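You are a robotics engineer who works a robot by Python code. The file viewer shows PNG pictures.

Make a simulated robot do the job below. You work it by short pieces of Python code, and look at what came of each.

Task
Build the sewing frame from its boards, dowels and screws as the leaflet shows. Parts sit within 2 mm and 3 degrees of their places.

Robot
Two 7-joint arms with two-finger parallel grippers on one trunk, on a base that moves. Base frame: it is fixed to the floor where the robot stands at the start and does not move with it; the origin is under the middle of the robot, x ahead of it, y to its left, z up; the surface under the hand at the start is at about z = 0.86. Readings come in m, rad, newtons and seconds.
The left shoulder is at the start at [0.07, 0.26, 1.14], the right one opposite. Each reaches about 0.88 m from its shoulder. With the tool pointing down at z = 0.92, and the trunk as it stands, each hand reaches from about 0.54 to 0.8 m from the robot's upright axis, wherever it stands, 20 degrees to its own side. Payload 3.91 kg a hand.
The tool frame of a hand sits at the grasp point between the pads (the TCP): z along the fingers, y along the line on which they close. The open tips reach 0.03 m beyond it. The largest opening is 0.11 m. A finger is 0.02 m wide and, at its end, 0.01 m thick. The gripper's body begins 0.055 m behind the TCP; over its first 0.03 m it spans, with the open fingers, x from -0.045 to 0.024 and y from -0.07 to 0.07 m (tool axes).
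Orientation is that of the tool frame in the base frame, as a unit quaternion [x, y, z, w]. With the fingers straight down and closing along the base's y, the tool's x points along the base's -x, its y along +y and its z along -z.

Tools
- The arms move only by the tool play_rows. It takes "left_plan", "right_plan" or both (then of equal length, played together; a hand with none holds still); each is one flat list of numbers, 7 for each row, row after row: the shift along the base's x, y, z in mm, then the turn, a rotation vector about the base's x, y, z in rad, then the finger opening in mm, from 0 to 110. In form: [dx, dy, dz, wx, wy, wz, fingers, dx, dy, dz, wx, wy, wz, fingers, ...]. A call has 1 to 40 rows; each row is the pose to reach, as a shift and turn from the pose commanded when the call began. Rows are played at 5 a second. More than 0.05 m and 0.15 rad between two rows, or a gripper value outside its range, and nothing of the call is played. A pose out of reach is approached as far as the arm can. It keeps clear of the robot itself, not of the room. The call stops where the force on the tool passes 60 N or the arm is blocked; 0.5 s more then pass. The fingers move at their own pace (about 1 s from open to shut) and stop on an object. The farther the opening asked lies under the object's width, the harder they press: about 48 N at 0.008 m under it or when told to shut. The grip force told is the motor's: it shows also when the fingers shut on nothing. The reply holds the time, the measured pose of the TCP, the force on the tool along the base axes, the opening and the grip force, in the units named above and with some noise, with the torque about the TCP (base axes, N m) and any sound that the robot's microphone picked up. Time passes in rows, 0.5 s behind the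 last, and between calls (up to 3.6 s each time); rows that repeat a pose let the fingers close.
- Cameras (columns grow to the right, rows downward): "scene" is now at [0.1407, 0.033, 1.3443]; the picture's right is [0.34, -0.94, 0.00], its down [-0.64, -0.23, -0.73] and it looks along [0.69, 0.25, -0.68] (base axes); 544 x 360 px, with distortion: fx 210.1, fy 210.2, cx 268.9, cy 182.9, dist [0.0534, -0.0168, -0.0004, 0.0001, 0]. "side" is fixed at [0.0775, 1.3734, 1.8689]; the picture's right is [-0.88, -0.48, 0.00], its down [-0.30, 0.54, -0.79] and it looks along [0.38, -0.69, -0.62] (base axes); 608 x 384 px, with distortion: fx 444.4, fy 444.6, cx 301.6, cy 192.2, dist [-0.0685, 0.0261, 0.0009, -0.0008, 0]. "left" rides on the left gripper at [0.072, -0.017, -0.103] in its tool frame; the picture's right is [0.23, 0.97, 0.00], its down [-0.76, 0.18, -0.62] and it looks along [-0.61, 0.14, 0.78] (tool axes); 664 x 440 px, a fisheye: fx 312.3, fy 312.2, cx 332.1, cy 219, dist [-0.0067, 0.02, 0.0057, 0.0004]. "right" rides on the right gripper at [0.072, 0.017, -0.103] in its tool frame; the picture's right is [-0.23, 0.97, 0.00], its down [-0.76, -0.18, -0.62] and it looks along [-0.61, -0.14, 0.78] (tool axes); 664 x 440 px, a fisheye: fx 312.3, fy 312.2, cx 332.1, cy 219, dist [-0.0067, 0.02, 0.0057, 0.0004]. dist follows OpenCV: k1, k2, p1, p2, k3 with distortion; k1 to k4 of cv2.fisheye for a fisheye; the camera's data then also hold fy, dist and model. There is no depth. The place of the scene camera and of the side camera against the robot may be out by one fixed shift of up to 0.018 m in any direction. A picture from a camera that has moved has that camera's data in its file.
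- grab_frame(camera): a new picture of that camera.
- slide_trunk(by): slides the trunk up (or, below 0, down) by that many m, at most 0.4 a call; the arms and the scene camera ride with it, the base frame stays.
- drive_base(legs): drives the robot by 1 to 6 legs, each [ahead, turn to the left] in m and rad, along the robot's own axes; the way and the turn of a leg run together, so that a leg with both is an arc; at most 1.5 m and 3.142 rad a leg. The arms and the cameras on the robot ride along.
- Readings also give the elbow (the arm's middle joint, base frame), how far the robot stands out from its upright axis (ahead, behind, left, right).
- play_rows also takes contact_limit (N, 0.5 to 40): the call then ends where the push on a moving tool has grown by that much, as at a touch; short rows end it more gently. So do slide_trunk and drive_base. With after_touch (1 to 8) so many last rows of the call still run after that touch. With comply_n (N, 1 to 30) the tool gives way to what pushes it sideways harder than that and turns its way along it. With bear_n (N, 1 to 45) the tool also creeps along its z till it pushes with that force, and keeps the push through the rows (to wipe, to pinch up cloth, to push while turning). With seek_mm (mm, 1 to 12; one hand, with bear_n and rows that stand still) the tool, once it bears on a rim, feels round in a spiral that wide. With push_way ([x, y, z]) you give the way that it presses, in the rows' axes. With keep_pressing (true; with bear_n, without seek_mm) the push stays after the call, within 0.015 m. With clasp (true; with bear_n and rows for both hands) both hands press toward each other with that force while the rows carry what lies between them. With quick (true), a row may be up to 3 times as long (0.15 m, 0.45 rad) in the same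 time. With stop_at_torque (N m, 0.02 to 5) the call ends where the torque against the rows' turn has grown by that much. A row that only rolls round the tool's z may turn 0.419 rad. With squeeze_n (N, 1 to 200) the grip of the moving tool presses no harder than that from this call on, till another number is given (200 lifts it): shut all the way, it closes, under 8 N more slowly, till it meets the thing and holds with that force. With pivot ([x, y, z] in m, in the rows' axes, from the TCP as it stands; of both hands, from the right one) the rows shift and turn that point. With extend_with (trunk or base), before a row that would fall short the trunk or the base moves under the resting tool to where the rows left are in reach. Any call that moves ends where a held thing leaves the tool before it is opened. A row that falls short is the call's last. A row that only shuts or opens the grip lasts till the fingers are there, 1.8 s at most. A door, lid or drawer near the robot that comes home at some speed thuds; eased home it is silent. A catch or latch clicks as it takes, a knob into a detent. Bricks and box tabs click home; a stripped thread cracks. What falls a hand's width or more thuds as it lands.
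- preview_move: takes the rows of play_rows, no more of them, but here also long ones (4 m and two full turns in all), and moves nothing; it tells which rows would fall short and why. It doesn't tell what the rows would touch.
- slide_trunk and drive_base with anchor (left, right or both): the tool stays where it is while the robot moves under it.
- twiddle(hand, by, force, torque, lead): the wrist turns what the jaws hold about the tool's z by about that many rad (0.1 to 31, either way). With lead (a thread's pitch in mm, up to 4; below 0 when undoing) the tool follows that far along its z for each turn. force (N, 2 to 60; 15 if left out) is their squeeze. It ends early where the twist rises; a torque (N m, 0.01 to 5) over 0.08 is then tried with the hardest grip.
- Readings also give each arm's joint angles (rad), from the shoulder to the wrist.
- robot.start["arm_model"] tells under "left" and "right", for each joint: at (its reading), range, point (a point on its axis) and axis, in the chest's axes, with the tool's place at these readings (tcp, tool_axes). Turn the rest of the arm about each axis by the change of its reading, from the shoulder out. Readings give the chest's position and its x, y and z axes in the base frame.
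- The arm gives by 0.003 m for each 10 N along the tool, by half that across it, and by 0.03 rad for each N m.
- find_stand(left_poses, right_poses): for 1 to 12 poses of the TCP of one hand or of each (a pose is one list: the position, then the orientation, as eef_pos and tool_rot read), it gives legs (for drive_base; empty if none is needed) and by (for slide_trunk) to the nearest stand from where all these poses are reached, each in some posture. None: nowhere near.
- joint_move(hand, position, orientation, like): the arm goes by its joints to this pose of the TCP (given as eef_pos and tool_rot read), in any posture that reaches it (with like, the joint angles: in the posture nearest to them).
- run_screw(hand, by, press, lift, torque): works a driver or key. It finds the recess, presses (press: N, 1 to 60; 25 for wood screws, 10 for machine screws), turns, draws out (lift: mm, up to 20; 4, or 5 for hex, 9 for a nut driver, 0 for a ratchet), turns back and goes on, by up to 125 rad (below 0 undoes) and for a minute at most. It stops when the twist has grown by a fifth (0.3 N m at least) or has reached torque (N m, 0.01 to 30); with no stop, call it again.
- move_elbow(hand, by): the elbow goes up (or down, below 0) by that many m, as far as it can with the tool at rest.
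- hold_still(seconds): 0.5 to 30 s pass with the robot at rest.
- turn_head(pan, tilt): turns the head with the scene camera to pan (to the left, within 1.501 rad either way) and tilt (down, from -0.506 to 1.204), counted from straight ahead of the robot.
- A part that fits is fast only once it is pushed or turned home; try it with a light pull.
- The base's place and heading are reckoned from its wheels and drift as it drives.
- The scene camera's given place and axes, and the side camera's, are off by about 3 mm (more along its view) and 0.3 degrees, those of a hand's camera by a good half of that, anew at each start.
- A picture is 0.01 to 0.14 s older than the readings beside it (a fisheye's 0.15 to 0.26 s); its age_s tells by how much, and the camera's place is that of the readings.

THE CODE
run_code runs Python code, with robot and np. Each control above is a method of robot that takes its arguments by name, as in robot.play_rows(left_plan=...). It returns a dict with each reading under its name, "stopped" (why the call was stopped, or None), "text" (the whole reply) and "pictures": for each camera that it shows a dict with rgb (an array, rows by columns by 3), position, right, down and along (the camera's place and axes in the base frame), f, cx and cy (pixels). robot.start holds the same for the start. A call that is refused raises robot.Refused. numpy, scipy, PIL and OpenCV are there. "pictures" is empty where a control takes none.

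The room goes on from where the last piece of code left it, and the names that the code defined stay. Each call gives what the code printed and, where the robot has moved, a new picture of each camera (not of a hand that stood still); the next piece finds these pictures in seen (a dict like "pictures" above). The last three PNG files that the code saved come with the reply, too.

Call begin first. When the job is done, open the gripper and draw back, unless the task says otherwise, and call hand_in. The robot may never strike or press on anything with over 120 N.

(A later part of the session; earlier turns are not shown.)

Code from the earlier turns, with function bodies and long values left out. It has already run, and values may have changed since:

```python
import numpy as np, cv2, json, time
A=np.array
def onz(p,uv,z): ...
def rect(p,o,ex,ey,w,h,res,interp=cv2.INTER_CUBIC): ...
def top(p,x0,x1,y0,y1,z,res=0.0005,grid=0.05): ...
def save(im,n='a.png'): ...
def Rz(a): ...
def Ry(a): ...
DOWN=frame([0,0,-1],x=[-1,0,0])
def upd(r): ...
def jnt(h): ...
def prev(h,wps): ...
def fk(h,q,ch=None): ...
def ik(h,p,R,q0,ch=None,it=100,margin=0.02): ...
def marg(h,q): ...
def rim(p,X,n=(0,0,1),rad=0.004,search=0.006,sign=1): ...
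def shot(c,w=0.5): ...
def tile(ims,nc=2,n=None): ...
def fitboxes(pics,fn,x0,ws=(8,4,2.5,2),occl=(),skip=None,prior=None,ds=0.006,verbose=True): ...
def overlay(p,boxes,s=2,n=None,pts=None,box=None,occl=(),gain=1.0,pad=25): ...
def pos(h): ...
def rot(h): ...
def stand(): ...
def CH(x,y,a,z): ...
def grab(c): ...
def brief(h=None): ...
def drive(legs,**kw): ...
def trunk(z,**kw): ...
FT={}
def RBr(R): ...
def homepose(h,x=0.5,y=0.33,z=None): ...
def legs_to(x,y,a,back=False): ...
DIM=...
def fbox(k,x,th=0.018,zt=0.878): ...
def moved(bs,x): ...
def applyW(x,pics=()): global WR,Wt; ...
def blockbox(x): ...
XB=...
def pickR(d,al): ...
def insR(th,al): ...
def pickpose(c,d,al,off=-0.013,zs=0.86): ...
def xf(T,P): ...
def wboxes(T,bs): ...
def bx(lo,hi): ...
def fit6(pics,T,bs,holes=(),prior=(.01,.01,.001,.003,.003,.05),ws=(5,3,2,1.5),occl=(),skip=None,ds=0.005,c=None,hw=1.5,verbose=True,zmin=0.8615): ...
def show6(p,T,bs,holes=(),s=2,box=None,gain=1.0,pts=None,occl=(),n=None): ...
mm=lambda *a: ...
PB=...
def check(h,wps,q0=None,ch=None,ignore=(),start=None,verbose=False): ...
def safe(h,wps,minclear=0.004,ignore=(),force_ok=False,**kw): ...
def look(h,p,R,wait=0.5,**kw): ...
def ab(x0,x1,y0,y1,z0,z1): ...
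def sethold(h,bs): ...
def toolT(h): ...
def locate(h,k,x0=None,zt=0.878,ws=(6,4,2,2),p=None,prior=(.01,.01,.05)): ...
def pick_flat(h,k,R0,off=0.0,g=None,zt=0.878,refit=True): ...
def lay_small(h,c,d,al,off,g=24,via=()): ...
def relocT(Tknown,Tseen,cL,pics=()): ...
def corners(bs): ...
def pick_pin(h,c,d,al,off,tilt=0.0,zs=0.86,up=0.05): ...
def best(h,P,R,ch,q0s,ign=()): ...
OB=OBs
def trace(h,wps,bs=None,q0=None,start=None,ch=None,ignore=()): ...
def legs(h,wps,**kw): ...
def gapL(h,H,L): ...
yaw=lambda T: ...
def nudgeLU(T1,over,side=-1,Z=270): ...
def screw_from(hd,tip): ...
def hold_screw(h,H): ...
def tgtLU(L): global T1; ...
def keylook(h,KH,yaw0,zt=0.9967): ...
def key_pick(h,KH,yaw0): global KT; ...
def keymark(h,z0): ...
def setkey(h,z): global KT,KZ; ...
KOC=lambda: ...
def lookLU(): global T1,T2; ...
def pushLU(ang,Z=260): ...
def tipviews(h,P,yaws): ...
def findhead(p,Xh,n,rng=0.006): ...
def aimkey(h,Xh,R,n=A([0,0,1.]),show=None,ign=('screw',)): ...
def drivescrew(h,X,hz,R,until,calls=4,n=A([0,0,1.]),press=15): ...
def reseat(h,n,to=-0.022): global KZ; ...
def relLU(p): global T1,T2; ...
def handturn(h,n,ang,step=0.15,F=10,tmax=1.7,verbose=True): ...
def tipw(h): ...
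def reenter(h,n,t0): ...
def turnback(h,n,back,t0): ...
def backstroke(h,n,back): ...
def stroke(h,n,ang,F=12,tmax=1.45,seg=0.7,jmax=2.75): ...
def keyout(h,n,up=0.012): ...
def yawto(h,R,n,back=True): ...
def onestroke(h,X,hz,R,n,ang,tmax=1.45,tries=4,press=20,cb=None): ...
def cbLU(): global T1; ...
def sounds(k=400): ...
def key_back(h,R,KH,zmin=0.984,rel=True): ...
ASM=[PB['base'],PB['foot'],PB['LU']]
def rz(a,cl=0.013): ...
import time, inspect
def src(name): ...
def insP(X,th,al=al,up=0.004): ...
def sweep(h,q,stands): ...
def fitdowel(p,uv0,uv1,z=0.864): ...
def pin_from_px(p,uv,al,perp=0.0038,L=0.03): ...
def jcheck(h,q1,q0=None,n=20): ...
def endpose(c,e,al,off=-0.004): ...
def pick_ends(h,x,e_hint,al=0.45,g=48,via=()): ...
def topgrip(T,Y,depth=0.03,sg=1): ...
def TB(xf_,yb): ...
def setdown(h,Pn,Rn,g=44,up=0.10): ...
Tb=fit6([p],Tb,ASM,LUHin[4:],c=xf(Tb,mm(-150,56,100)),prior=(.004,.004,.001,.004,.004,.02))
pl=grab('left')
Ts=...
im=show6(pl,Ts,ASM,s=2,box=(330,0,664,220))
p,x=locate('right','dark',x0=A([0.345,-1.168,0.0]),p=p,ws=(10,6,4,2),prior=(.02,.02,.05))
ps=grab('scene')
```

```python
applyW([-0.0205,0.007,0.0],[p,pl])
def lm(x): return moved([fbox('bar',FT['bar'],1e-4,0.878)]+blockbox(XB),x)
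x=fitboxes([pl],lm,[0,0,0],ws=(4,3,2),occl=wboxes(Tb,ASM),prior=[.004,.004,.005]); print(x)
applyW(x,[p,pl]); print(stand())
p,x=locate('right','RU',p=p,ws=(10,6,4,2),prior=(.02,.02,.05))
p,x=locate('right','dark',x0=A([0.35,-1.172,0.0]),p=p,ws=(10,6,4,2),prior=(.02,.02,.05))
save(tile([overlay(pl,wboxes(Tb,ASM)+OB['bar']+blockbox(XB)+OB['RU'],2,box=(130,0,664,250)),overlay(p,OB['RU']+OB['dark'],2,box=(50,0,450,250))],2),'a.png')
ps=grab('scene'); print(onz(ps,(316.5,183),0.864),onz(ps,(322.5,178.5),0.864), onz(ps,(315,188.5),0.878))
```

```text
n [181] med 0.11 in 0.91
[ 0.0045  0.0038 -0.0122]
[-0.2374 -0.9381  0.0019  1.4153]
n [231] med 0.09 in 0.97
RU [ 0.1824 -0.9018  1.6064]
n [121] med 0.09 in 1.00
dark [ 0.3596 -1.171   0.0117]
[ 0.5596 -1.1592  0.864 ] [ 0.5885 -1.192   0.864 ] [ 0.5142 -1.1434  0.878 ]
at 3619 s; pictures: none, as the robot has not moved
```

```python
OB['rack']=[ab(0.05,0.42,-1.85,-1.46,0.86,1.12)]
qr=[A([1.2,1.0,-1.5,1.3,-0.8,0.2,0.]),A([2.0,1.0,-2.0,1.3,-0.8,0.2,-1.]),A([1.5,1.0,-2.0,1.3,-0.8,0.2,1.5]),A(jnt('right'))]
s0=stand()
for (a,cz) in [(0.5,1.3),(0.7,1.3),(0.9,1.3)]:
    ch=CH(s0[0],s0[1],a,cz); print(a,cz)
    for sg in (1,-1):
        P,R=pickpose(A([0.565,-1.17,0.864]),sg*A([np.cos(-0.85),np.sin(-0.85),0]),0.26 if sg>0 else 0.0,-0.008); print('  pick',best('right',P,R,ch,qr,('table',)))
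    for th in (0.,-np.pi/2,np.pi/2):
        P,R=pickpose(A([0.28,-1.0,0.864]),A([np.cos(th),np.sin(th),0]),0.26,-0.008); print('  lay ',best('right',P,R,ch,qr,('table',)))
    print('  apron',best('right',A([0.40,-1.171,0.892]),Rz(np.pi)@DOWN,ch,qr))
```

```text
0.5 1.3
  pick [ 1.57  0.68 -2.47  0.94 -0.85  0.22 -2.92] e0.000 m0.08 elb 1.28 cl -0.029 forearm leaflet
  pick [ 1.38  0.59 -2.27  0.39 -1.03  0.64 -0.18] e0.000 m0.30 elb 1.22 cl -0.003 forearm leaflet
  lay  [ 1.7   0.52 -2.5   2.16 -0.86 -0.57 -2.72] e0.000 m0.07 elb 1.32 cl 0.061 body RU
  lay  [ 1.64  0.46 -2.33  1.9  -1.11 -0.07 -1.26] e0.000 m0.24 elb 1.30 cl 0.041 body leaflet
  lay  [ 1.41  0.98 -1.97  2.06 -0.85 -0.29  1.43] e0.000 m0.46 elb 1.25 cl 0.028 body leaflet
  apron [ 1.62  1.09 -2.22  1.64 -0.97 -0.01 -0.53] e0.000 m0.35 elb 1.29 cl 0.024 body leaflet
0.7 1.3
  pick [ 1.67  1.03 -2.51  1.18 -0.83  0.09 -2.9 ] e0.000 m0.05 elb 1.30 cl -0.028 forearm leaflet
  pick [ 1.47  1.05 -2.17  0.86 -0.98  0.38 -0.08] e0.000 m0.40 elb 1.26 cl 0.003 body leaflet
  lay  [ 1.68  0.79 -2.54  2.3  -0.92 -0.72 -2.66] e0.000 m0.02 elb 1.30 cl 0.061 body RU
  lay  [ 1.65  0.73 -2.38  2.07 -1.11 -0.18 -1.17] e0.000 m0.19 elb 1.30 cl 0.041 body leaflet
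  lay  [ 0.95  1.31 -1.47  2.18 -0.95 -0.38  1.39] e0.000 m0.33 elb 1.23 cl 0.028 body leaflet
  apron [ 1.26  1.46 -1.77  1.74 -1.08 -0.12 -0.61] e0.000 m0.39 elb 1.27 cl 0.024 body leaflet
0.9 1.3
  pick [ 0.26  1.37 -0.5   1.18 -1.24 -0.35  2.98] e0.000 m0.02 elb 1.22 cl -0.020 forearm leaflet
  pick [ 1.11  1.4  -1.66  0.96 -1.08  0.23 -0.2 ] e0.000 m0.39 elb 1.26 cl 0.003 body leaflet
  lay  [ 1.61  1.14 -2.51  2.41 -0.99 -0.85 -2.69] e0.000 m0.06 elb 1.28 cl 0.061 body RU
  lay  [ 1.66  1.03 -2.44  2.21 -1.12 -0.3  -1.14] e0.000 m0.13 elb 1.30 cl 0.041 body leaflet
  lay  [ 1.53  1.6  -2.29  2.27 -0.66 -0.41  1.3 ] e0.000 m0.24 elb 1.28 cl 0.028 body leaflet
  apron [ 1.08  1.74 -1.79  1.82 -0.87 -0.08 -0.63] e0.000 m0.59 elb 1.31 cl 0.024 body leaflet
at 3619 s; pictures: none, as the robot has not moved
```

```python
for (y,a,cz) in [(-1.1,0.7,1.3),(-1.18,0.7,1.3),(-1.18,0.9,1.3),(-1.25,0.9,1.3)]:
    ch=CH(-0.235,y,a,cz); print(y,a,cz)
    for al_ in (0,0.26):
        P,R=pickpose(A([0.565,-1.17,0.864]),-A([np.cos(-0.85),np.sin(-0.85),0]),al_,-0.008); print('  pick',best('right',P,R,ch,qr,('table',)))
    for th in (np.pi/2,np.pi):
        P,R=pickpose(A([0.27,-1.0,0.864]),A([np.cos(th),np.sin(th),0]),0.0,-0.008); print('  lay ',best('right',P,R,ch,qr,('table',)))
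    print('  apron',best('right',A([0.40,-1.171,0.892]),Rz(np.pi)@DOWN,ch,qr))
p2=look('right',A([0.43,-1.23,1.02]),pickR([1,0.3,0],0.5)@Rz(np.pi)); brief('right')
save(top(p2,0.46,0.66,-1.28,-1.06,0.864,res=0.0003,grid=0.02),'c.png')
```

```text
-1.1 0.7 1.3
  pick [ 1.45  0.79 -2.05  0.82 -1.08  0.31  0.11] e0.000 m0.39 elb 1.25 cl 0.003 body leaflet
  pick [ 1.37  0.66 -2.29  0.39 -1.    0.93 -0.02] e0.000 m0.27 elb 1.22 cl 0.020 body leaflet
  lay  [ 1.5   0.59 -2.03  1.9  -1.11 -0.21  1.97] e0.000 m0.35 elb 1.26 cl 0.043 body leaflet
  lay  [ 1.53  0.58 -2.08  1.91 -1.07 -0.2   0.42] e0.000 m0.39 elb 1.27 cl 0.039 camera leaflet
  apron [ 1.6   1.05 -2.18  1.76 -0.99 -0.09 -0.19] e0.000 m0.38 elb 1.29 cl 0.024 body leaflet
-1.18 0.7 1.3
  pick [ 1.42  0.57 -2.06  0.58 -1.12  0.38  0.12] e0.000 m0.35 elb 1.23 cl 0.003 body leaflet
  pick [ 1.38  0.51 -2.43  0.35 -0.83  1.02  0.24] e0.000 m0.14 elb 1.21 cl 0.020 body leaflet
  lay  [ 1.49  0.4  -1.99  1.66 -1.13 -0.11  1.95] e0.000 m0.34 elb 1.26 cl 0.043 body leaflet
  lay  [ 1.56  0.37 -2.12  1.69 -1.02 -0.07  0.43] e0.000 m0.44 elb 1.28 cl 0.039 camera leaflet
  apron [ 1.57  0.85 -2.12  1.66 -1.02 -0.05 -0.08] e0.000 m0.44 elb 1.28 cl 0.024 body leaflet
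-1.18 0.9 1.3
  pick [ 1.47  0.99 -2.06  1.   -1.04  0.24  0.28] e0.000 m0.42 elb 1.26 cl 0.003 body leaflet
  pick [ 1.41  0.96 -2.08  0.75 -1.    0.64  0.11] e0.000 m0.46 elb 1.25 cl 0.020 body leaflet
  lay  [ 1.5   0.68 -2.03  1.88 -1.1  -0.2   2.07] e0.000 m0.36 elb 1.27 cl 0.043 body leaflet
  lay  [ 1.53  0.67 -2.07  1.9  -1.08 -0.2   0.52] e0.000 m0.39 elb 1.27 cl 0.039 camera leaflet
  apron [ 1.61  1.17 -2.2   1.83 -0.99 -0.13 -0.06] e0.000 m0.36 elb 1.29 cl 0.024 body leaflet
-1.25 0.9 1.3
  pick [ 1.44  0.81 -2.02  0.82 -1.09  0.29  0.29] e0.000 m0.38 elb 1.25 cl 0.003 body leaflet
  pick [ 1.38  0.77 -2.09  0.55 -1.04  0.72  0.13] e0.000 m0.43 elb 1.23 cl 0.020 body leaflet
  lay  [ 1.49  0.52 -1.98  1.66 -1.13 -0.11  2.03] e0.000 m0.34 elb 1.26 cl 0.043 body leaflet
  lay  [ 1.57  0.49 -2.13  1.68 -1.01 -0.06  0.51] e0.000 m0.43 elb 1.28 cl 0.039 camera leaflet
  apron [ 1.58  1.   -2.14  1.73 -1.01 -0.08  0.03] e0.000 m0.43 elb 1.28 cl 0.024 body leaflet
right p [ 0.4295 -1.2296  1.0207] z [ 0.459  0.139 -0.878] x [0.84  0.254 0.479] gap 0.0439 0.1 F [0.1 0.6 0. ] T [ 0.01  0.01 -0.02] j [ 1.52  0.61 -2.12  1.4  -0.55 -0.2  -1.08]
at 3622 s; pictures: scene, right, side, c.png
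```

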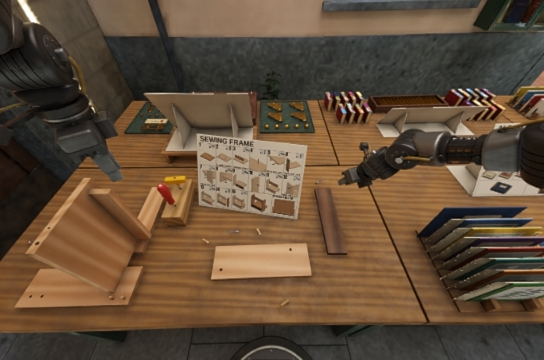

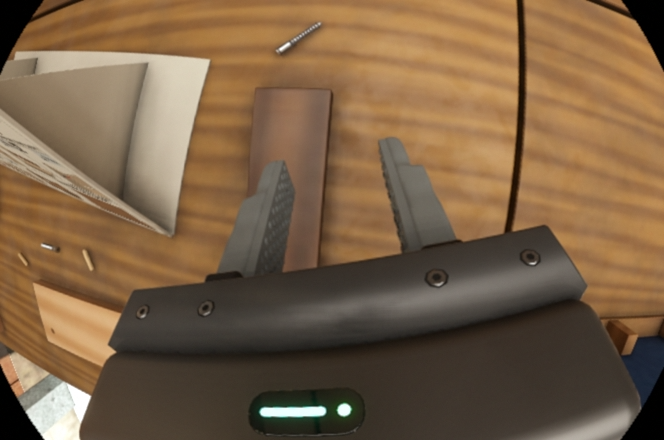

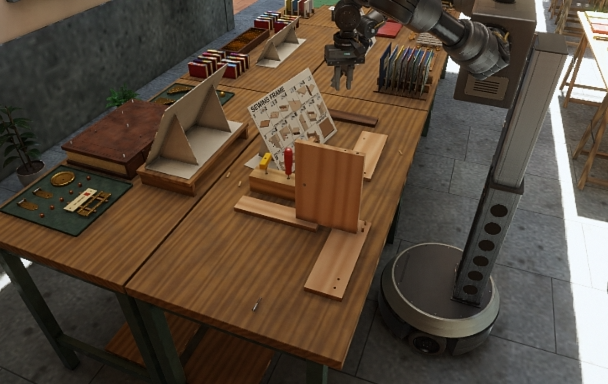

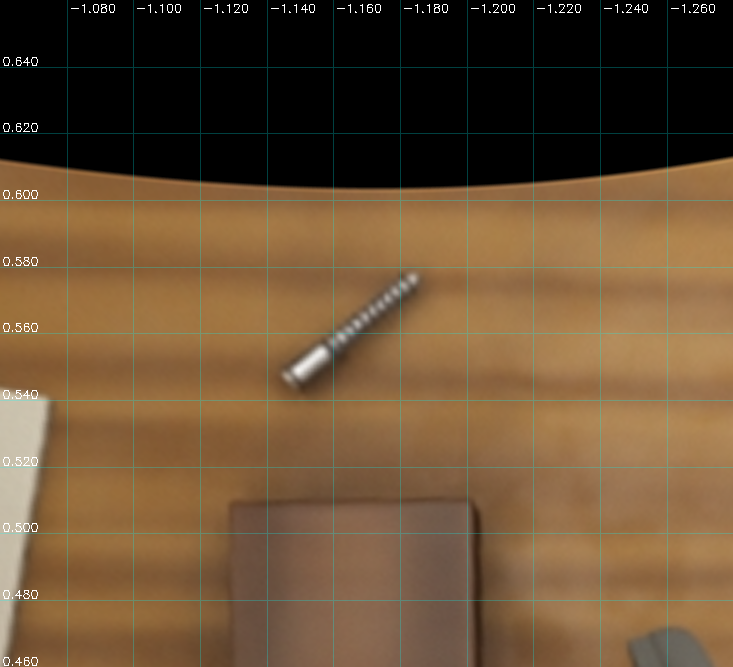

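```python
print(onz(p2,(173,235),0.86),onz(p2,(209,59),0.862),onz(p2,(147,63),0.862),onz(p2,(124,198),0.862))
Ph,Rh=homepose('right',0.45,0.33,1.31); Rh=RBr(Rz(np.pi)@DOWN)
legs('right',[(A([0.33,-1.25,1.15]),Rh),(Ph,Rh)])
s0=stand()
route=[(s0[0],s0[1],a,s0[3]) for a in np.linspace(0,np.pi/2,10)]+[(s0[0],y,np.pi/2,s0[3]) for y in np.linspace(s0[1],-1.18,8)]+[(s0[0],-1.18,a,s0[3]) for a in np.linspace(np.pi/2,0.85,8)]
sw=sweep('left',A(jnt('left')),route),sweep('right',A(jnt('right')),route); print(sw)
assert min(sw[0][0],sw[1][0])>0.08
drive([[0,np.pi/2],[-0.24,0],[0,0.88-np.pi/2]])
upd(robot.turn_head(pan=-0.8,tilt=0.85))
brief('right'); brief('left')
w=[(A([0.25,-1.05,1.3]),Rz(np.pi+0.4)@DOWN),(A([0.36,-1.22,1.22]),Rz(np.pi)@DOWN)]
trace('right',w)
```

```text
[ 0.3516 -1.0394  0.86  ] [ 0.5415 -1.0723  0.862 ] [ 0.5445 -0.9879  0.862 ] [ 0.3868 -0.9654  0.862 ]
((0.187, 'body', 'base', array([-0.24, -0.94,  0.35,  1.41])), (0.188, 'body', 'base', array([-0.24, -0.94,  1.57,  1.41])))
stand [-0.2289 -1.1762  0.9041  1.4129] None
right p [ 0.3101 -1.0253  1.3109] z [-0.002 -0.001 -1.   ] x [ 0.62   0.785 -0.002] gap 0.0439 0.1 F [0.2 0.1 0.2] T [0.02 0.03 0.  ] j [ 2.38  0.77 -2.18  2.08 -1.3   0.48 -0.37]
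left p [-0.2095 -0.6214  1.3114] z [-0.002  0.002 -1.   ] x [-0.995  0.098  0.002] gap 0.0236 0.0 F [0.1 0.4 0.2] T [ 0.03  0.06 -0.01] j [ 2.37  0.77 -2.16  2.09 -1.31  0.48  1.78]
[ 0.25 -1.05  1.3 ] [ 2.38  0.78 -2.1   2.33 -1.25  0.45  0.41] e0.000 m0.17 elb1.61 0.255 upper rack | self 9.000 
[ 0.36 -1.22  1.22] [ 2.61  1.3  -2.56  2.28 -1.46  0.2   0.19] e0.013 m0.01 elb1.50 0.177 body leaflet | self 9.000
at 3635 s; pictures: scene, right, left, side
```

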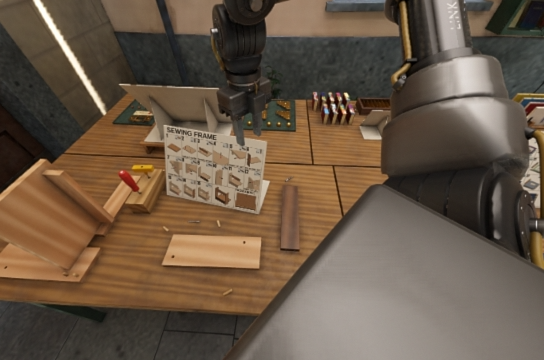

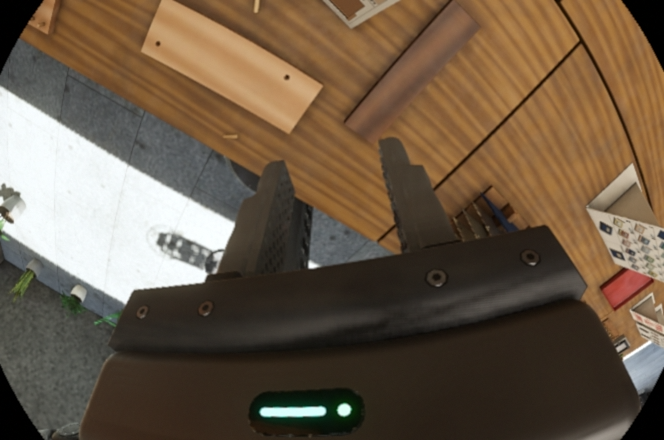

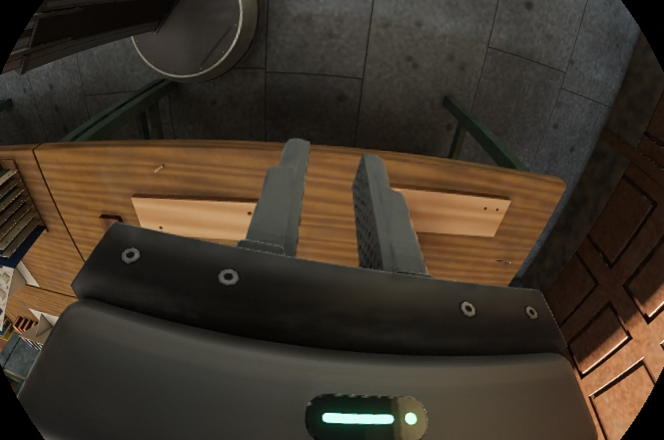

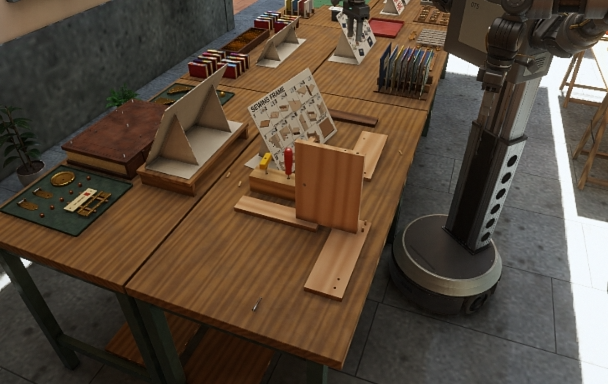

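```python
def reg(p,uvs,Xs,boxes,pics=(),occl=()):
    """coarse from hand-picked corners, then fine on the boxes"""
    Xs=A(Xs,float); S=A([onz(p,uv,X[2]) for uv,X in zip(uvs,Xs)])
    a=Xs.mean(0); b=S.mean(0); H_=((Xs-a)[:,:2]).T@((S-b)[:,:2]); w=np.arctan2(H_[0,1]-H_[1,0],H_[0,0]+H_[1,1]) if len(Xs)>1 else 0
    t=b-Rz(w)@a; print('coarse',np.round((b-a)*1000,1),np.round(np.rad2deg(w),2)); applyW([t[0],t[1],w],[p]+list(pics))
    x=fitboxes([p],lambda x:moved(boxes,x),[0,0,0],ws=(4,3,2),occl=occl,prior=[.02,.02,.02]); print(x); applyW(x,[p]+list(pics)); print('stand',stand())
def fcorn(k):
    C=corners([fbox(k,FT[k])]); return C[C[:,2]>0.87]
p=grab('right'); print(fcorn('RU'),fcorn('dark'))
for uv in [(141,51),(290,133),(323,85),(345,122),(479,28)]: print(uv,onz(p,uv,0.878))
```

```text
[[ 0.2443 -1.0647  0.878 ]
 [ 0.1324 -1.0687  0.878 ]
 [ 0.2325 -0.7349  0.878 ]
 [ 0.1206 -0.7389  0.878 ]] [[ 0.21   -1.2068  0.878 ]
 [ 0.2092 -1.1388  0.878 ]
 [ 0.51   -1.2033  0.878 ]
 [ 0.5092 -1.1353  0.878 ]]
(141, 51) [ 0.1185 -0.7287  0.878 ]
(290, 133) [ 0.1403 -1.0586  0.878 ]
(323, 85) [ 0.2505 -1.0505  0.878 ]
(345, 122) [ 0.2201 -1.1246  0.878 ]
(479, 28) [ 0.5126 -1.1816  0.878 ]
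at 3635 s; pictures: none, as the robot has not moved
```

```python
fl=lambda k:fbox(k,FT[k],1e-4,0.878)
reg(p,[(141,51),(290,133),(323,85),(345,122),(479,28)],[fcorn('RU')[3],fcorn('RU')[1],fcorn('RU')[0],fcorn('dark')[1],fcorn('dark')[2]],[fl('RU'),fl('dark')])
b=OB['leaflet'][0]
OB['leaflet']=[(b[0]+b[1][:,0]*(-0.005),b[1],A([0.22,0.165,0.01])),ab(0.40,0.61,-1.0,-0.70,0.86,0.95),ab(0.45,0.56,-1.0,-0.72,0.95,1.1),ab(0.35,0.62,-1.08,-0.64,0.86,0.865)]
cS,dS=screw_from((0.5455,-1.146),(0.578,-1.1855))
P,R=pickpose(cS,-dS,0.26,-0.008)
ch=CH(*stand()[:3],1.31)
w=[(A([0.40,-1.2,1.15]),Rz(np.pi)@DOWN),(P+A([-0.02,-0.03,0.10]),R),(P+A([0,0,0.03]),R),(P,R)]
p0=pos('right')+A([0,0,1.31-stand()[3]])
print(sweep('right',A(jnt('right')),[tuple(stand()[:3])+(1.31,)]),sweep('left',A(jnt('left')),[tuple(stand()[:3])+(1.31,)]))
trace('right',w,start=(p0,rot('right')),ch=ch)
```

```text
coarse [ 5.1 14.1  0. ] 1.37
n [458] med 0.12 in 0.98
[-0.0029 -0.0002  0.0025]
stand [-0.2372 -1.1789  0.8781  1.4147]
(0.167, 'upper', 'rack', array([-0.24, -1.18,  0.88,  1.31])) (0.282, 'body', 'base', array([-0.24, -1.18,  0.88,  1.31]))
[ 0.4  -1.2   1.15] [ 2.58  1.19 -2.51  2.03 -1.46  0.3   0.  ] e0.000 m0.01 elb1.43 0.110 body leaflet | self 9.000 
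[ 0.545 -1.2    0.992] [ 1.89  1.1  -2.48  1.18 -0.95  0.61  0.34] e0.000 m0.02 elb1.35 0.043 body leaflet | self 9.000 
[ 0.565 -1.17   0.922] [ 1.6   0.95 -2.43  0.93 -0.75  0.72  0.4 ] e0.000 m0.10 elb1.29 0.067 forearm leaflet | self 9.000 
[ 0.565 -1.17   0.892] [ 1.5   0.92 -2.4   0.86 -0.68  0.74  0.42] e0.000 m0.15 elb1.27 0.067 forearm leaflet | self 9.000
at 3635 s; pictures: none, as the robot has not moved
```

```python
safe('right',[(A([0.38,-1.2,1.24]),Rz(np.pi)@DOWN)],g=28,force_ok=False,quiet=True) if check('right',[(A([0.38,-1.2,1.24]),Rz(np.pi)@DOWN)])['err']<0.01 else None
trunk(1.31)
legs('right',[(A([0.44,-1.23,1.08]),Rz(np.pi-0.3)@DOWN),(P+A([-0.02,-0.03,0.08]),R)],g=28)
p=look('right',P+A([0,-0.005,0.03]),R); brief('right')
save(top(p,0.5,0.62,-1.23,-1.11,0.8638,res=0.00025,grid=0.02),'c.png')
```

```text
stand [-0.2378 -1.1802  0.8781  1.3115] None
right p [ 0.5646 -1.1752  0.9193] z [-0.161  0.194 -0.968] x [ 0.611 -0.75  -0.252] gap 0.0277 0.1 F [-0.3  0.1  0.3] T [-0.03  0.   -0.03] j [ 1.5   0.96 -2.17  0.83 -0.98  0.64  0.21]
at 3645 s; pictures: scene, right, left, side, c.png
```

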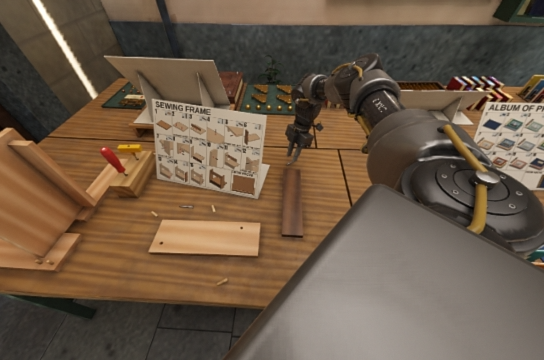

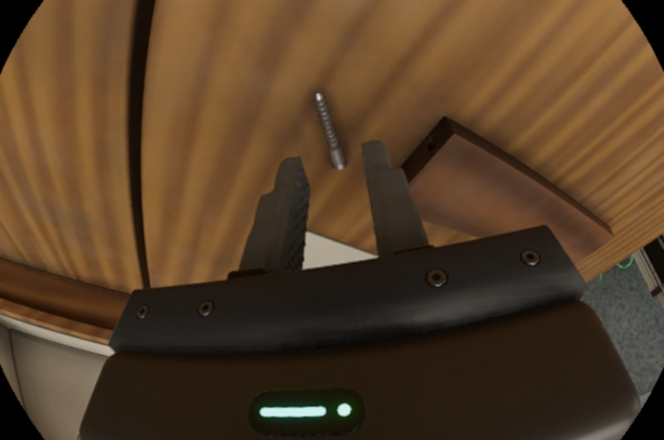

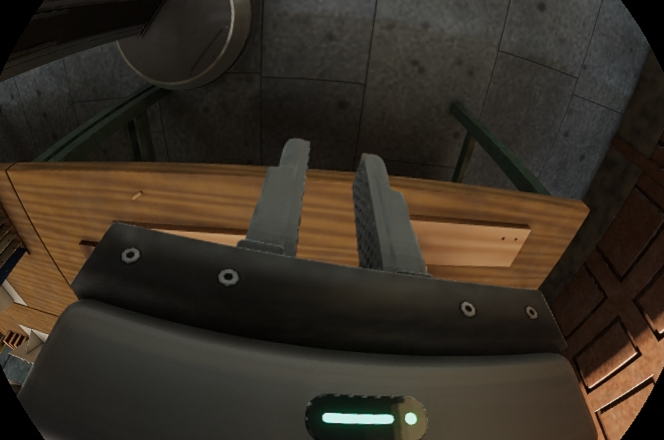

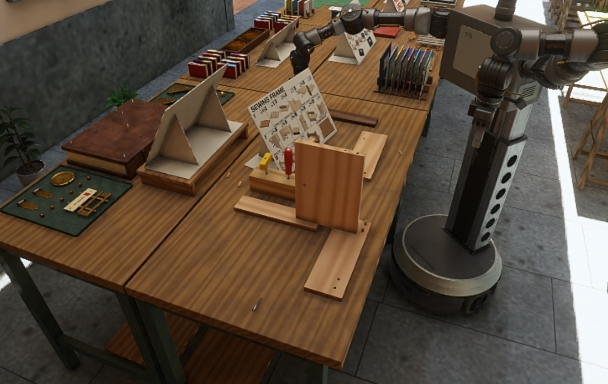

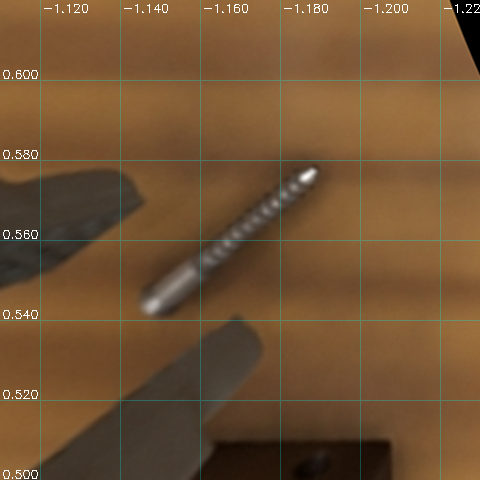

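```python
cS,dS=screw_from((0.5435,-1.1475),(0.577,-1.188))
H=pick_pin('right',cS,-dS,0.26,-0.004,up=0.04)
SC15b=A([0.285,-0.985,0.864])
Pl,Rl_=pickpose(SC15b,A([0,1.,0]),0.26,-0.004)
w=[(A([0.50,-1.25,0.98]),rot('right')),(A([0.30,-1.2,0.98]),Rz(2.0)@DOWN),(Pl+A([0,0,0.04]),Rl_),(Pl,Rl_)]
trace('right',w); print(prev('right',w))
```

```text
touch [ 1.  -1.3  0.8] True [-0.  -0.7  0.8]
gap 0.0055 [0.1 0.3 0.4]
[ 0.5  -1.25  0.98] [ 1.75  1.34 -2.09  1.37 -1.19  0.36  0.24] e0.000 m0.28 elb1.29 0.074 forearm leaflet | self 9.000 
[ 0.3  -1.2   0.98] [ 1.73  1.28 -2.07  2.33 -1.29 -0.2   1.46] e0.000 m0.18 elb1.31 0.079 forearm rack | self 9.000 
[ 0.285 -0.987  0.932] [ 1.52  0.84 -1.97  1.99 -0.93 -0.31  1.93] e0.000 m0.21 elb1.28 0.044 body leaflet | self 9.000 
[ 0.285 -0.987  0.892] [ 1.43  0.82 -1.98  1.91 -0.85 -0.34  1.86] e0.000 m0.56 elb1.26 0.027 body leaflet | self 9.000 
every row is in reach
at 3652 s; pictures: scene, right, side
```

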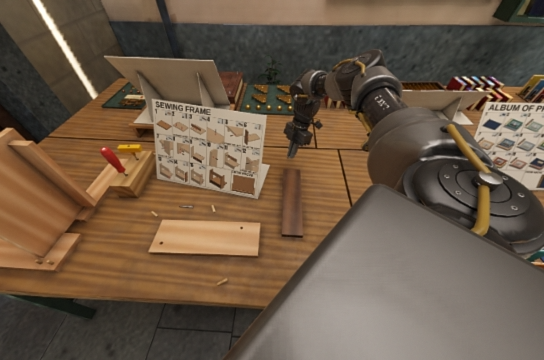

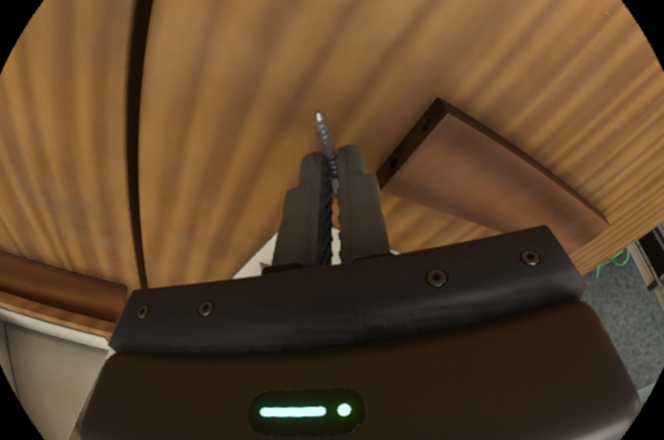

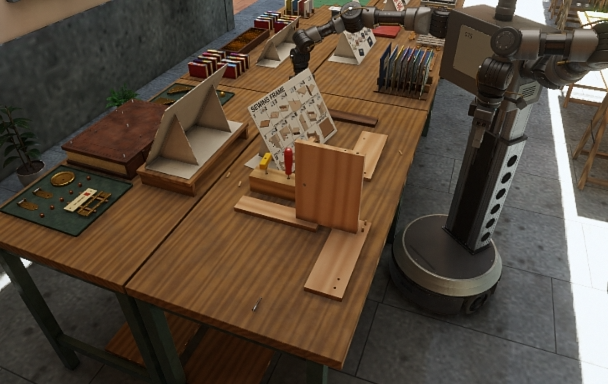

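```python
p=look('right',A([0.555,-1.13,0.925]),Rz(0.35)@rot('right'),minclear=0.015)
p_,x=locate('right','dark',p=p,ws=(4,2,2),prior=(.003,.003,.01))
def endview(p,k,sg,res=0.0001,gain=2.5):
    c,R_,hs=fbox(k,FT[k]); u=R_[:,1]*np.sign(R_[1,1]); n=R_[:,0]*np.sign(R_[0,0])*sg
    O=c+n*hs[0]-u*0.045+A([0,0,0.015]); im=rect(p,O,u,[0,0,-1],0.09,0.03,res); return np.clip(im.astype(float)*gain,0,255).astype(np.uint8),c+n*hs[0],u,n
imF,E,u,n=endview(p,'dark',1)
for s in (-0.017,0.017):
    uv,Xr,dia,rms=rim(p,E+u*s,n,rad=0.004,search=0.003); print(np.round(((Xr-E)@u*1000,(Xr-E)[2]*1000,dia*1000,rms),2))
save(imF,'c.png')
legs('right',w[:2]); lay_small('right',SC15b,A([0,1.,0]),0.26,-0.004)
p=shot('right'); save(top(p,0.22,0.36,-1.06,-0.86,0.864,res=0.0004,grid=0.02),'b.png')
```

```text
n [87] med 0.10 in 0.82
dark [ 0.3574 -1.1725  0.0116]
[-18.78   1.03   8.05   0.32]
[14.91  1.04  7.97  0.34]
laid at [-1.4 -0.1 -0.4] [1.  0.2 0.2]
at 3665 s; pictures: scene, right, side, c.png, b.png
```

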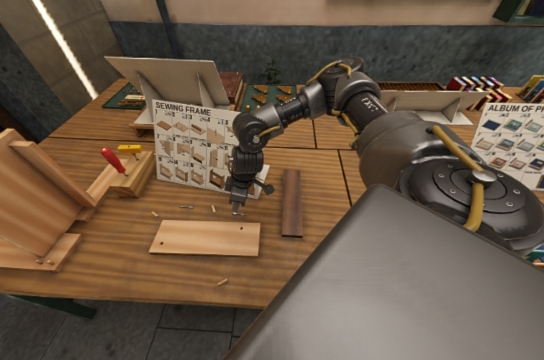

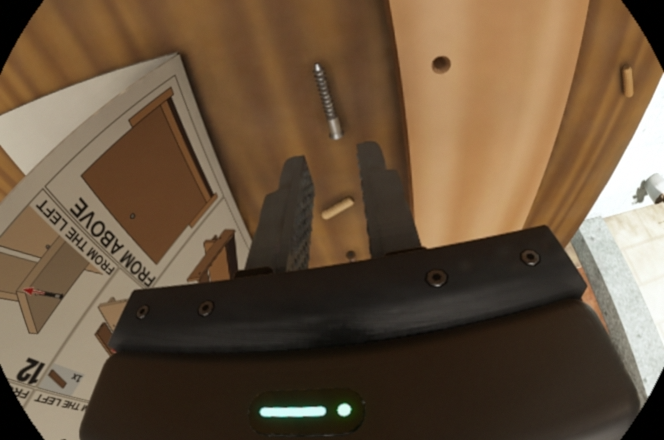

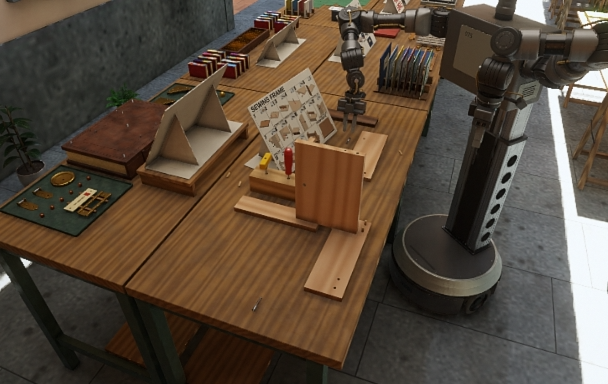

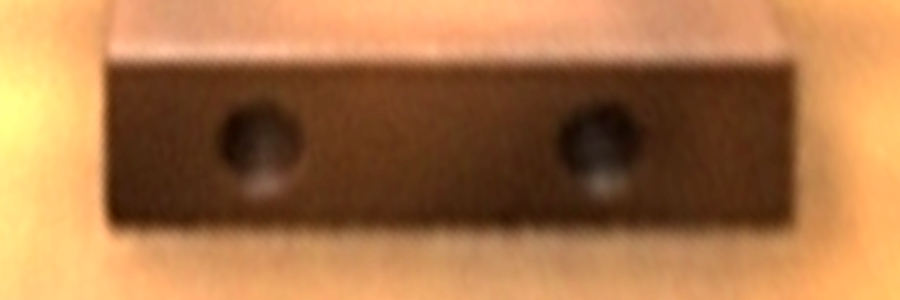

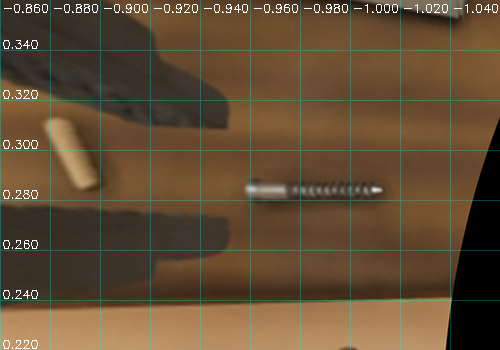

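```python
Rv=pickR([0.3,1,0],0.26)
w=[(A([0.18,-1.05,0.97]),rot('right')),(A([0.15,-1.09,0.925]),Rv)]
trace('right',w); print(prev('right',w))
```

```text
[ 0.18 -1.05  0.97] [ 1.51  0.79 -1.91  2.46 -1.18 -0.52  2.44] e0.000 m0.05 elb1.27 0.067 body leaflet | self 9.000 
[ 0.15  -1.09   0.925] [ 1.66  0.47 -2.56  2.5  -0.72 -0.9   2.82] e0.002 m0.01 elb1.27 0.092 body dark | self 9.000 
every row is in reach
at 3665 s; pictures: scene, side
```

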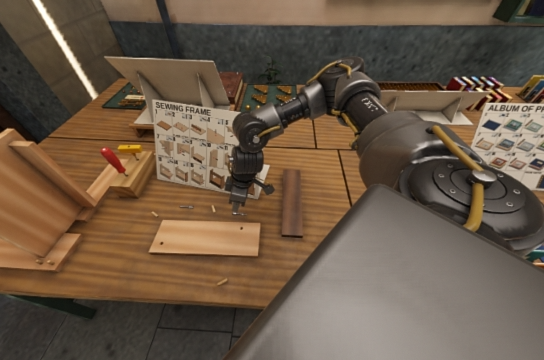

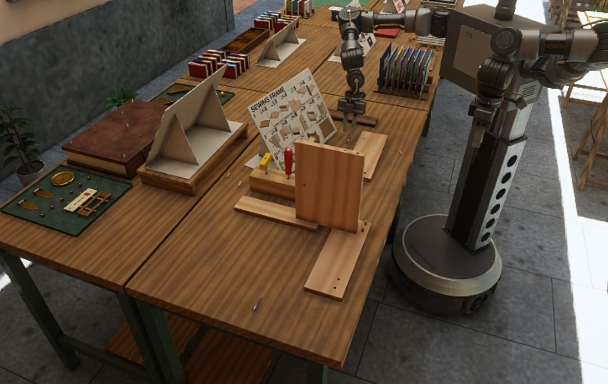

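```python
DIM['dark']=(0.3,0.07); PB['dark']=bx(mm(-150,8,0),mm(150,26,70))
legs('right',[(A([0.27,-1.08,0.98]),Rz(2.2)@DOWN),(A([0.35,-1.17,0.97]),Rz(np.pi)@DOWN)])
HA=pick_flat('right','dark',Rz(np.pi)@DOWN,g=92)
print(HA); p=shot('right')
save(overlay(p,wboxes(toolT('right'),[(HA[0],HA[1],A([0.15,0.035,0.009]))]),2,box=(100,0,564,300)),'c.png')
```

```text
n [90] med 0.16 in 1.00
dark [ 0.3574 -1.1729  0.0134]
gap 0.0697
load [-0.1 -0.4 -2.6] [ 0.01 -0.01  0.02]
(array([ 0.001, -0.   ,  0.023]), array([[ 1.    , -0.0058, -0.0058],
       [-0.0058, -1.    , -0.0025],
       [-0.0058,  0.0025, -1.    ]]))
at 3677 s; pictures: scene, right, side, c.png
```

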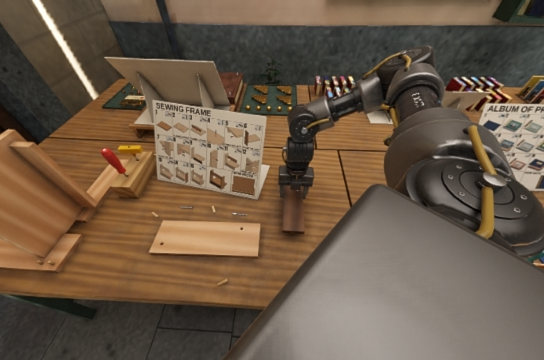

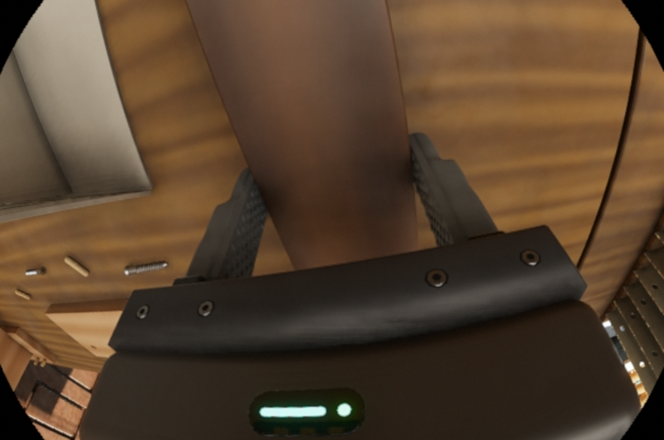

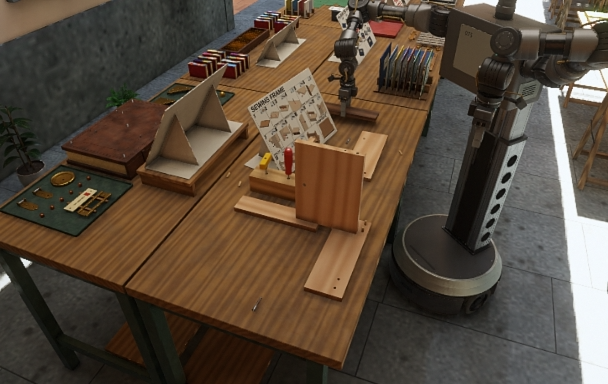

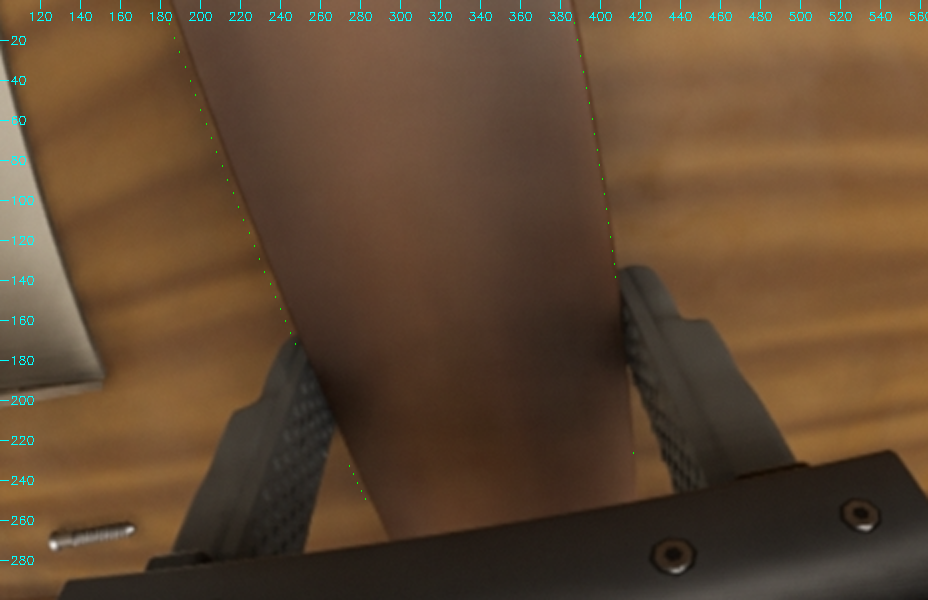

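```python
HA=(A([0.001,0,0.023]),Ry(-0.0058*0)@np.diag([1.,-1,-1]))
RH=insR(0,0)
qr=[A([1.0,1.1,-2.1,1.3,1.0,-0.2,-1.5]),A([1.0,0.5,-1.8,1.6,0.2,-0.3,-1.2])]
ql=[A([1.0,1.1,-2.1,1.3,1.0,-0.2,-1.5]),A([1.0,0.5,-1.8,1.6,0.2,-0.3,-2.2]),A([2.0,0.6,-2.0,1.6,-1.1,0.3,-0.3]),A([2.0,0.6,-2.0,1.6,-1.1,0.3,1.3])]
for (x,y,a,cz) in [(-0.55,-0.35,0,1.33),(-0.55,-0.45,0,1.36),(-0.6,-0.40,0,1.33),(-0.5,-0.40,0,1.36),(-0.6,-0.30,0,1.33)]:
    ch=CH(x,y,a,cz); print(x,y,a,cz)
    for z in (1.028,1.07): print('  R ins',best('right',A([0.045,-0.4655,z]),RH,ch,qr))
    print('  L view',best('left',A([0.04,-0.38,0.93]),insR(-1.0,0.3),ch,ql))
    print('  L top',best('left',A([0.067,-0.467,1.21]),Rz(-np.pi/2)@DOWN,ch,ql))
    Rt=insR(-0.9,0.6); print('  L top2',best('left',A([0.067,-0.467,1.18])-Rt@A([-0.01,0,0.03]),Rt,ch,ql))
```

```text
-0.55 -0.35 0 1.33
  R ins [ 0.67  0.32 -1.58  1.7   1.43 -0.66 -2.91] e0.000 m0.03 elb 1.04 cl 0.000 held LU
  R ins [ 0.72  0.34 -1.56  1.8   1.45 -0.71 -2.98] e0.008 m0.02 elb 1.05 cl -0.000 held base
  L view [ 0.96  0.38 -1.74  1.43  0.22 -0.11 -2.06] e0.000 m0.78 elb 1.12 cl 0.033 body LU
  L top [ 1.05 -0.38 -0.48  1.19  0.25 -1.99 -1.14] e0.119 m0.02 elb 1.18 cl 0.047 body base
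  L top2 [ 1.59  0.21 -1.49  1.67 -0.78 -0.44 -1.2 ] e0.000 m0.61 elb 1.34 cl 0.071 body base
-0.55 -0.45 0 1.36
  R ins [ 0.63  0.05 -1.58  1.39  1.41 -0.61 -2.86] e0.000 m0.06 elb 1.05 cl 0.000 held LU
  R ins [ 0.67  0.06 -1.55  1.51  1.45 -0.66 -2.98] e0.004 m0.02 elb 1.06 cl 0.002 held base
  L view [ 0.92  0.55 -1.76  1.41  0.27  0.08 -2.07] e0.000 m0.80 elb 1.15 cl 0.033 body LU
  L top [ 1.97 -0.31 -2.22  0.79 -1.28  0.8   1.09] e0.000 m0.10 elb 1.48 cl 0.087 body base
  L top2 [ 1.58  0.47 -1.58  1.85 -0.65 -0.39 -1.28] e0.000 m0.67 elb 1.36 cl 0.071 body base
-0.6 -0.4 0 1.33
  R ins [ 0.87  0.18 -1.79  1.42  1.41 -0.84 -2.64] e0.000 m0.06 elb 1.08 cl 0.000 held LU
  R ins [ 0.82  0.19 -1.59  1.56  1.37 -0.8  -2.84] e0.000 m0.10 elb 1.07 cl 0.005 held base
  L view [ 1.    0.42 -1.72  1.27  0.18  0.07 -2.  ] e0.000 m0.82 elb 1.13 cl 0.033 body LU
  L top [ 1.25 -0.38 -0.38  0.83  0.48 -1.99 -1.48] e0.079 m0.02 elb 1.25 cl 0.068 body base
  L top2 [ 1.6   0.3  -1.52  1.57 -0.7  -0.29 -1.33] e0.000 m0.70 elb 1.34 cl 0.071 body base
-0.5 -0.4 0 1.36
  R ins [ 0.51  0.19 -1.53  1.64  1.45 -0.5  -2.98] e0.009 m0.02 elb 1.03 cl -0.004 held LU
  R ins [ 0.58  0.23 -1.55  1.73  1.45 -0.55 -2.98] e0.030 m0.02 elb 1.05 cl -0.005 held base
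  L view [ 0.88  0.51 -1.79  1.55  0.32 -0.1  -2.15] e0.000 m0.78 elb 1.13 cl 0.033 body LU
  L top [ 2.   -0.32 -2.06  0.97 -1.27  0.69  1.29] e0.000 m0.08 elb 1.49 cl 0.087 body base
  L top2 [ 1.58  0.35 -1.57  1.96 -0.74 -0.56 -1.11] e0.000 m0.56 elb 1.36 cl 0.071 body base
-0.6 -0.3 0 1.33
  R ins [ 0.96  0.42 -1.93  1.58  1.41 -0.84 -2.49] e0.000 m0.05 elb 1.11 cl 0.000 held LU
  R ins [ 1.    0.44 -1.88  1.7   1.44 -0.89 -2.61] e0.000 m0.02 elb 1.13 cl 0.005 held base
  L view [ 0.99  0.2  -1.71  1.14  0.16 -0.01 -1.99] e0.000 m0.60 elb 1.12 cl 0.033 body LU
  L top [ 1.18 -0.38 -0.72  1.02  0.86 -1.99 -1.58] e0.148 m0.02 elb 1.22 cl 0.078 body base
  L top2 [ 1.57  0.04 -1.46  1.34 -0.74 -0.34 -1.36] e0.000 m0.44 elb 1.33 cl 0.071 body base
at 3677 s; pictures: none, as the robot has not moved
```

```python
def bestq(h,P,R,ch,q0s):
    out=(-1,None)
    for q0 in q0s:
        q,e=ik(h,P,R,q0,ch,50); m=marg(h,q).min() if e<1e-3 else -e
        if m>out[0] or out[1] is None: out=(m,q)
    return out
def search(reqs,cands,top=8):
    res=[]
    for s in cands:
        ch=CH(*s); ms=[];qs=[]
        for h,P,R,q0s in reqs:
            m,q=bestq(h,P,R,ch,q0s); ms.append(m); qs.append(q)
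            if m<0.05: break
        res.append((min(ms),s,ms,qs))
    res.sort(key=lambda r:-r[0])
    for m,s,ms,qs in res[:top]: print(np.round(s,2),np.round(ms,2),np.round(qs[0],2),'elb',np.round(fk(reqs[0][0],qs[0],CH(*s))[2][3],2))
    return res
import itertools
t0=time.time()
Rt=insR(-0.9,0.6)
reqs=[('right',A([0.045,-0.4655,1.028]),RH,qr),('right',A([0.045,-0.4655,1.06]),RH,qr),('left',A([0.067,-0.467,1.18])-Rt@A([-0.01,0,0.03]),Rt,ql[2:3]+[A([1.58,0.35,-1.57,1.96,-0.74,-0.56,-1.11])]),('left',A([0.04,-0.38,0.93]),insR(-1.0,0.3),ql[1:2])]
res=search(reqs,list(itertools.product([-0.62,-0.55,-0.48],[-0.55,-0.45,-0.35,-0.25],[0,-0.3,0.3],[1.15,1.25])))
print(time.time()-t0)
```

```text
[-0.62 -0.25 -0.3   1.15] [0.71 0.73 0.65 0.77] [ 1.39  0.31 -1.83  1.67  0.64 -1.02 -1.96] elb [-0.31 -0.71  1.08]
[-0.62 -0.25 -0.3   1.25] [0.62 0.67 0.65 0.92] [ 1.2   0.25 -1.9   1.49  0.84 -0.85 -2.08] elb [-0.32 -0.68  1.11]
[-0.62 -0.35 -0.3   1.15] [0.47 0.49 0.71 0.64] [ 1.24  0.07 -1.69  1.56  0.81 -1.07 -2.29] elb [-0.29 -0.72  1.02]
[-0.62 -0.35 -0.3   1.25] [0.43 0.45 0.66 0.83] [ 1.12  0.03 -1.83  1.37  0.92 -0.92 -2.24] elb [-0.3  -0.7   1.08]
[-0.55 -0.25 -0.3   1.15] [0.37 0.45 0.65 0.54] [ 1.27  0.35 -1.82  1.92  1.1  -1.08 -2.49] elb [-0.26 -0.72  1.04]
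[-0.62 -0.55  0.    1.15] [0.31 0.34 0.73 0.9 ] [ 1.52 -0.09 -2.04  1.46  0.67 -1.57 -1.77] elb [-0.18 -0.75  1.12]
[-0.55 -0.25 -0.3   1.25] [0.29 0.3  0.68 0.73] [ 1.12  0.31 -1.92  1.74  1.18 -0.89 -2.45] elb [-0.27 -0.7   1.08]
[-0.62 -0.45  0.    1.15] [0.27 0.42 0.73 0.89] [ 1.66  0.08 -2.29  1.71  0.93 -1.6  -1.78] elb [-0.17 -0.72  1.17]
2.782083749771118
at 3677 s; pictures: none, as the robot has not moved
```

```python
ps=grab('side')
for uv in [(567,275),(545,205),(600,275)]: print(uv,np.round(onz(ps,uv,0.0),2))
heldA=[(HA[0],HA[1],A([0.15,0.035,0.009]))]; sethold('right',heldA)
w=[(A([0.33,-1.2,1.05]),Rz(np.pi)@DOWN),(A([0.33,-1.22,1.15]),Rz(np.pi+0.3)@DOWN)]
trace('right',w,heldA); legs('right',w)
trunk(1.41)
Ph,Rh=homepose('right',0.45,0.33,1.31); Rh=RBr(Rz(np.pi)@DOWN)
w=[(A([pos('right')[0],pos('right')[1]+0.03,1.30]),Rz(np.pi+0.5)@DOWN),(Ph,Rh)]
trace('right',w,heldA); legs('right',w)
s0=stand(); L=legs_to(-0.62,-0.25,-0.3); print(L)
th=s0[2]+L[0][1]
route=[(s0[0],s0[1],a,s0[3]) for a in np.linspace(s0[2],th,10)]+[(s0[0]+t*np.cos(th),s0[1]+t*np.sin(th),th,s0[3]) for t in np.linspace(0,L[1][0],15)]+[(-0.62,-0.25,a,s0[3]) for a in np.linspace(th,-0.3,12)]
print(sweep('left',A(jnt('left')),route),sweep('right',A(jnt('right')),route))
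```

```text
(567, 275) [-0.88 -1.48  0.  ]
(545, 205) [-0.8 -2.1  0. ]
(600, 275) [-1.07 -1.54  0.  ]
[ 0.33 -1.2   1.05] [ 1.93  1.32 -2.    2.31 -1.46  0.02  0.28] e0.000 m0.01 elb1.31 0.051 held table | self 0.099 wrist
[ 0.33 -1.22  1.15] [ 2.72  1.24 -2.56  2.36 -1.46  0.31 -0.03] e0.003 m0.01 elb1.36 0.064 held leaflet | self 0.075 shoulders
stand [-0.2362 -1.1778  0.8781  1.4103] None
[ 0.33  -1.188  1.3  ] [ 2.75  1.11 -2.48  2.29 -1.45  0.46 -0.21] e0.000 m0.01 elb1.54 0.102 held leaflet | self 0.062 shoulders
[ 0.305 -1.042  1.31 ] [ 2.47  0.72 -2.32  2.08 -1.18  0.51 -0.36] e0.000 m0.09 elb1.59 0.131 held leaflet | self 0.070 shoulders
[[0, np.float64(1.0838799735069795)], [np.float64(1.004855981235268), 0], [0, np.float64(-2.262058199699443)]]
(0.325, 'body', 'base', array([-0.24, -1.18,  0.88,  1.41])) (0.103, 'held', 'base', array([-0.62, -0.25,  0.32,  1.41]))
at 3685 s; pictures: scene, right, left, side
```

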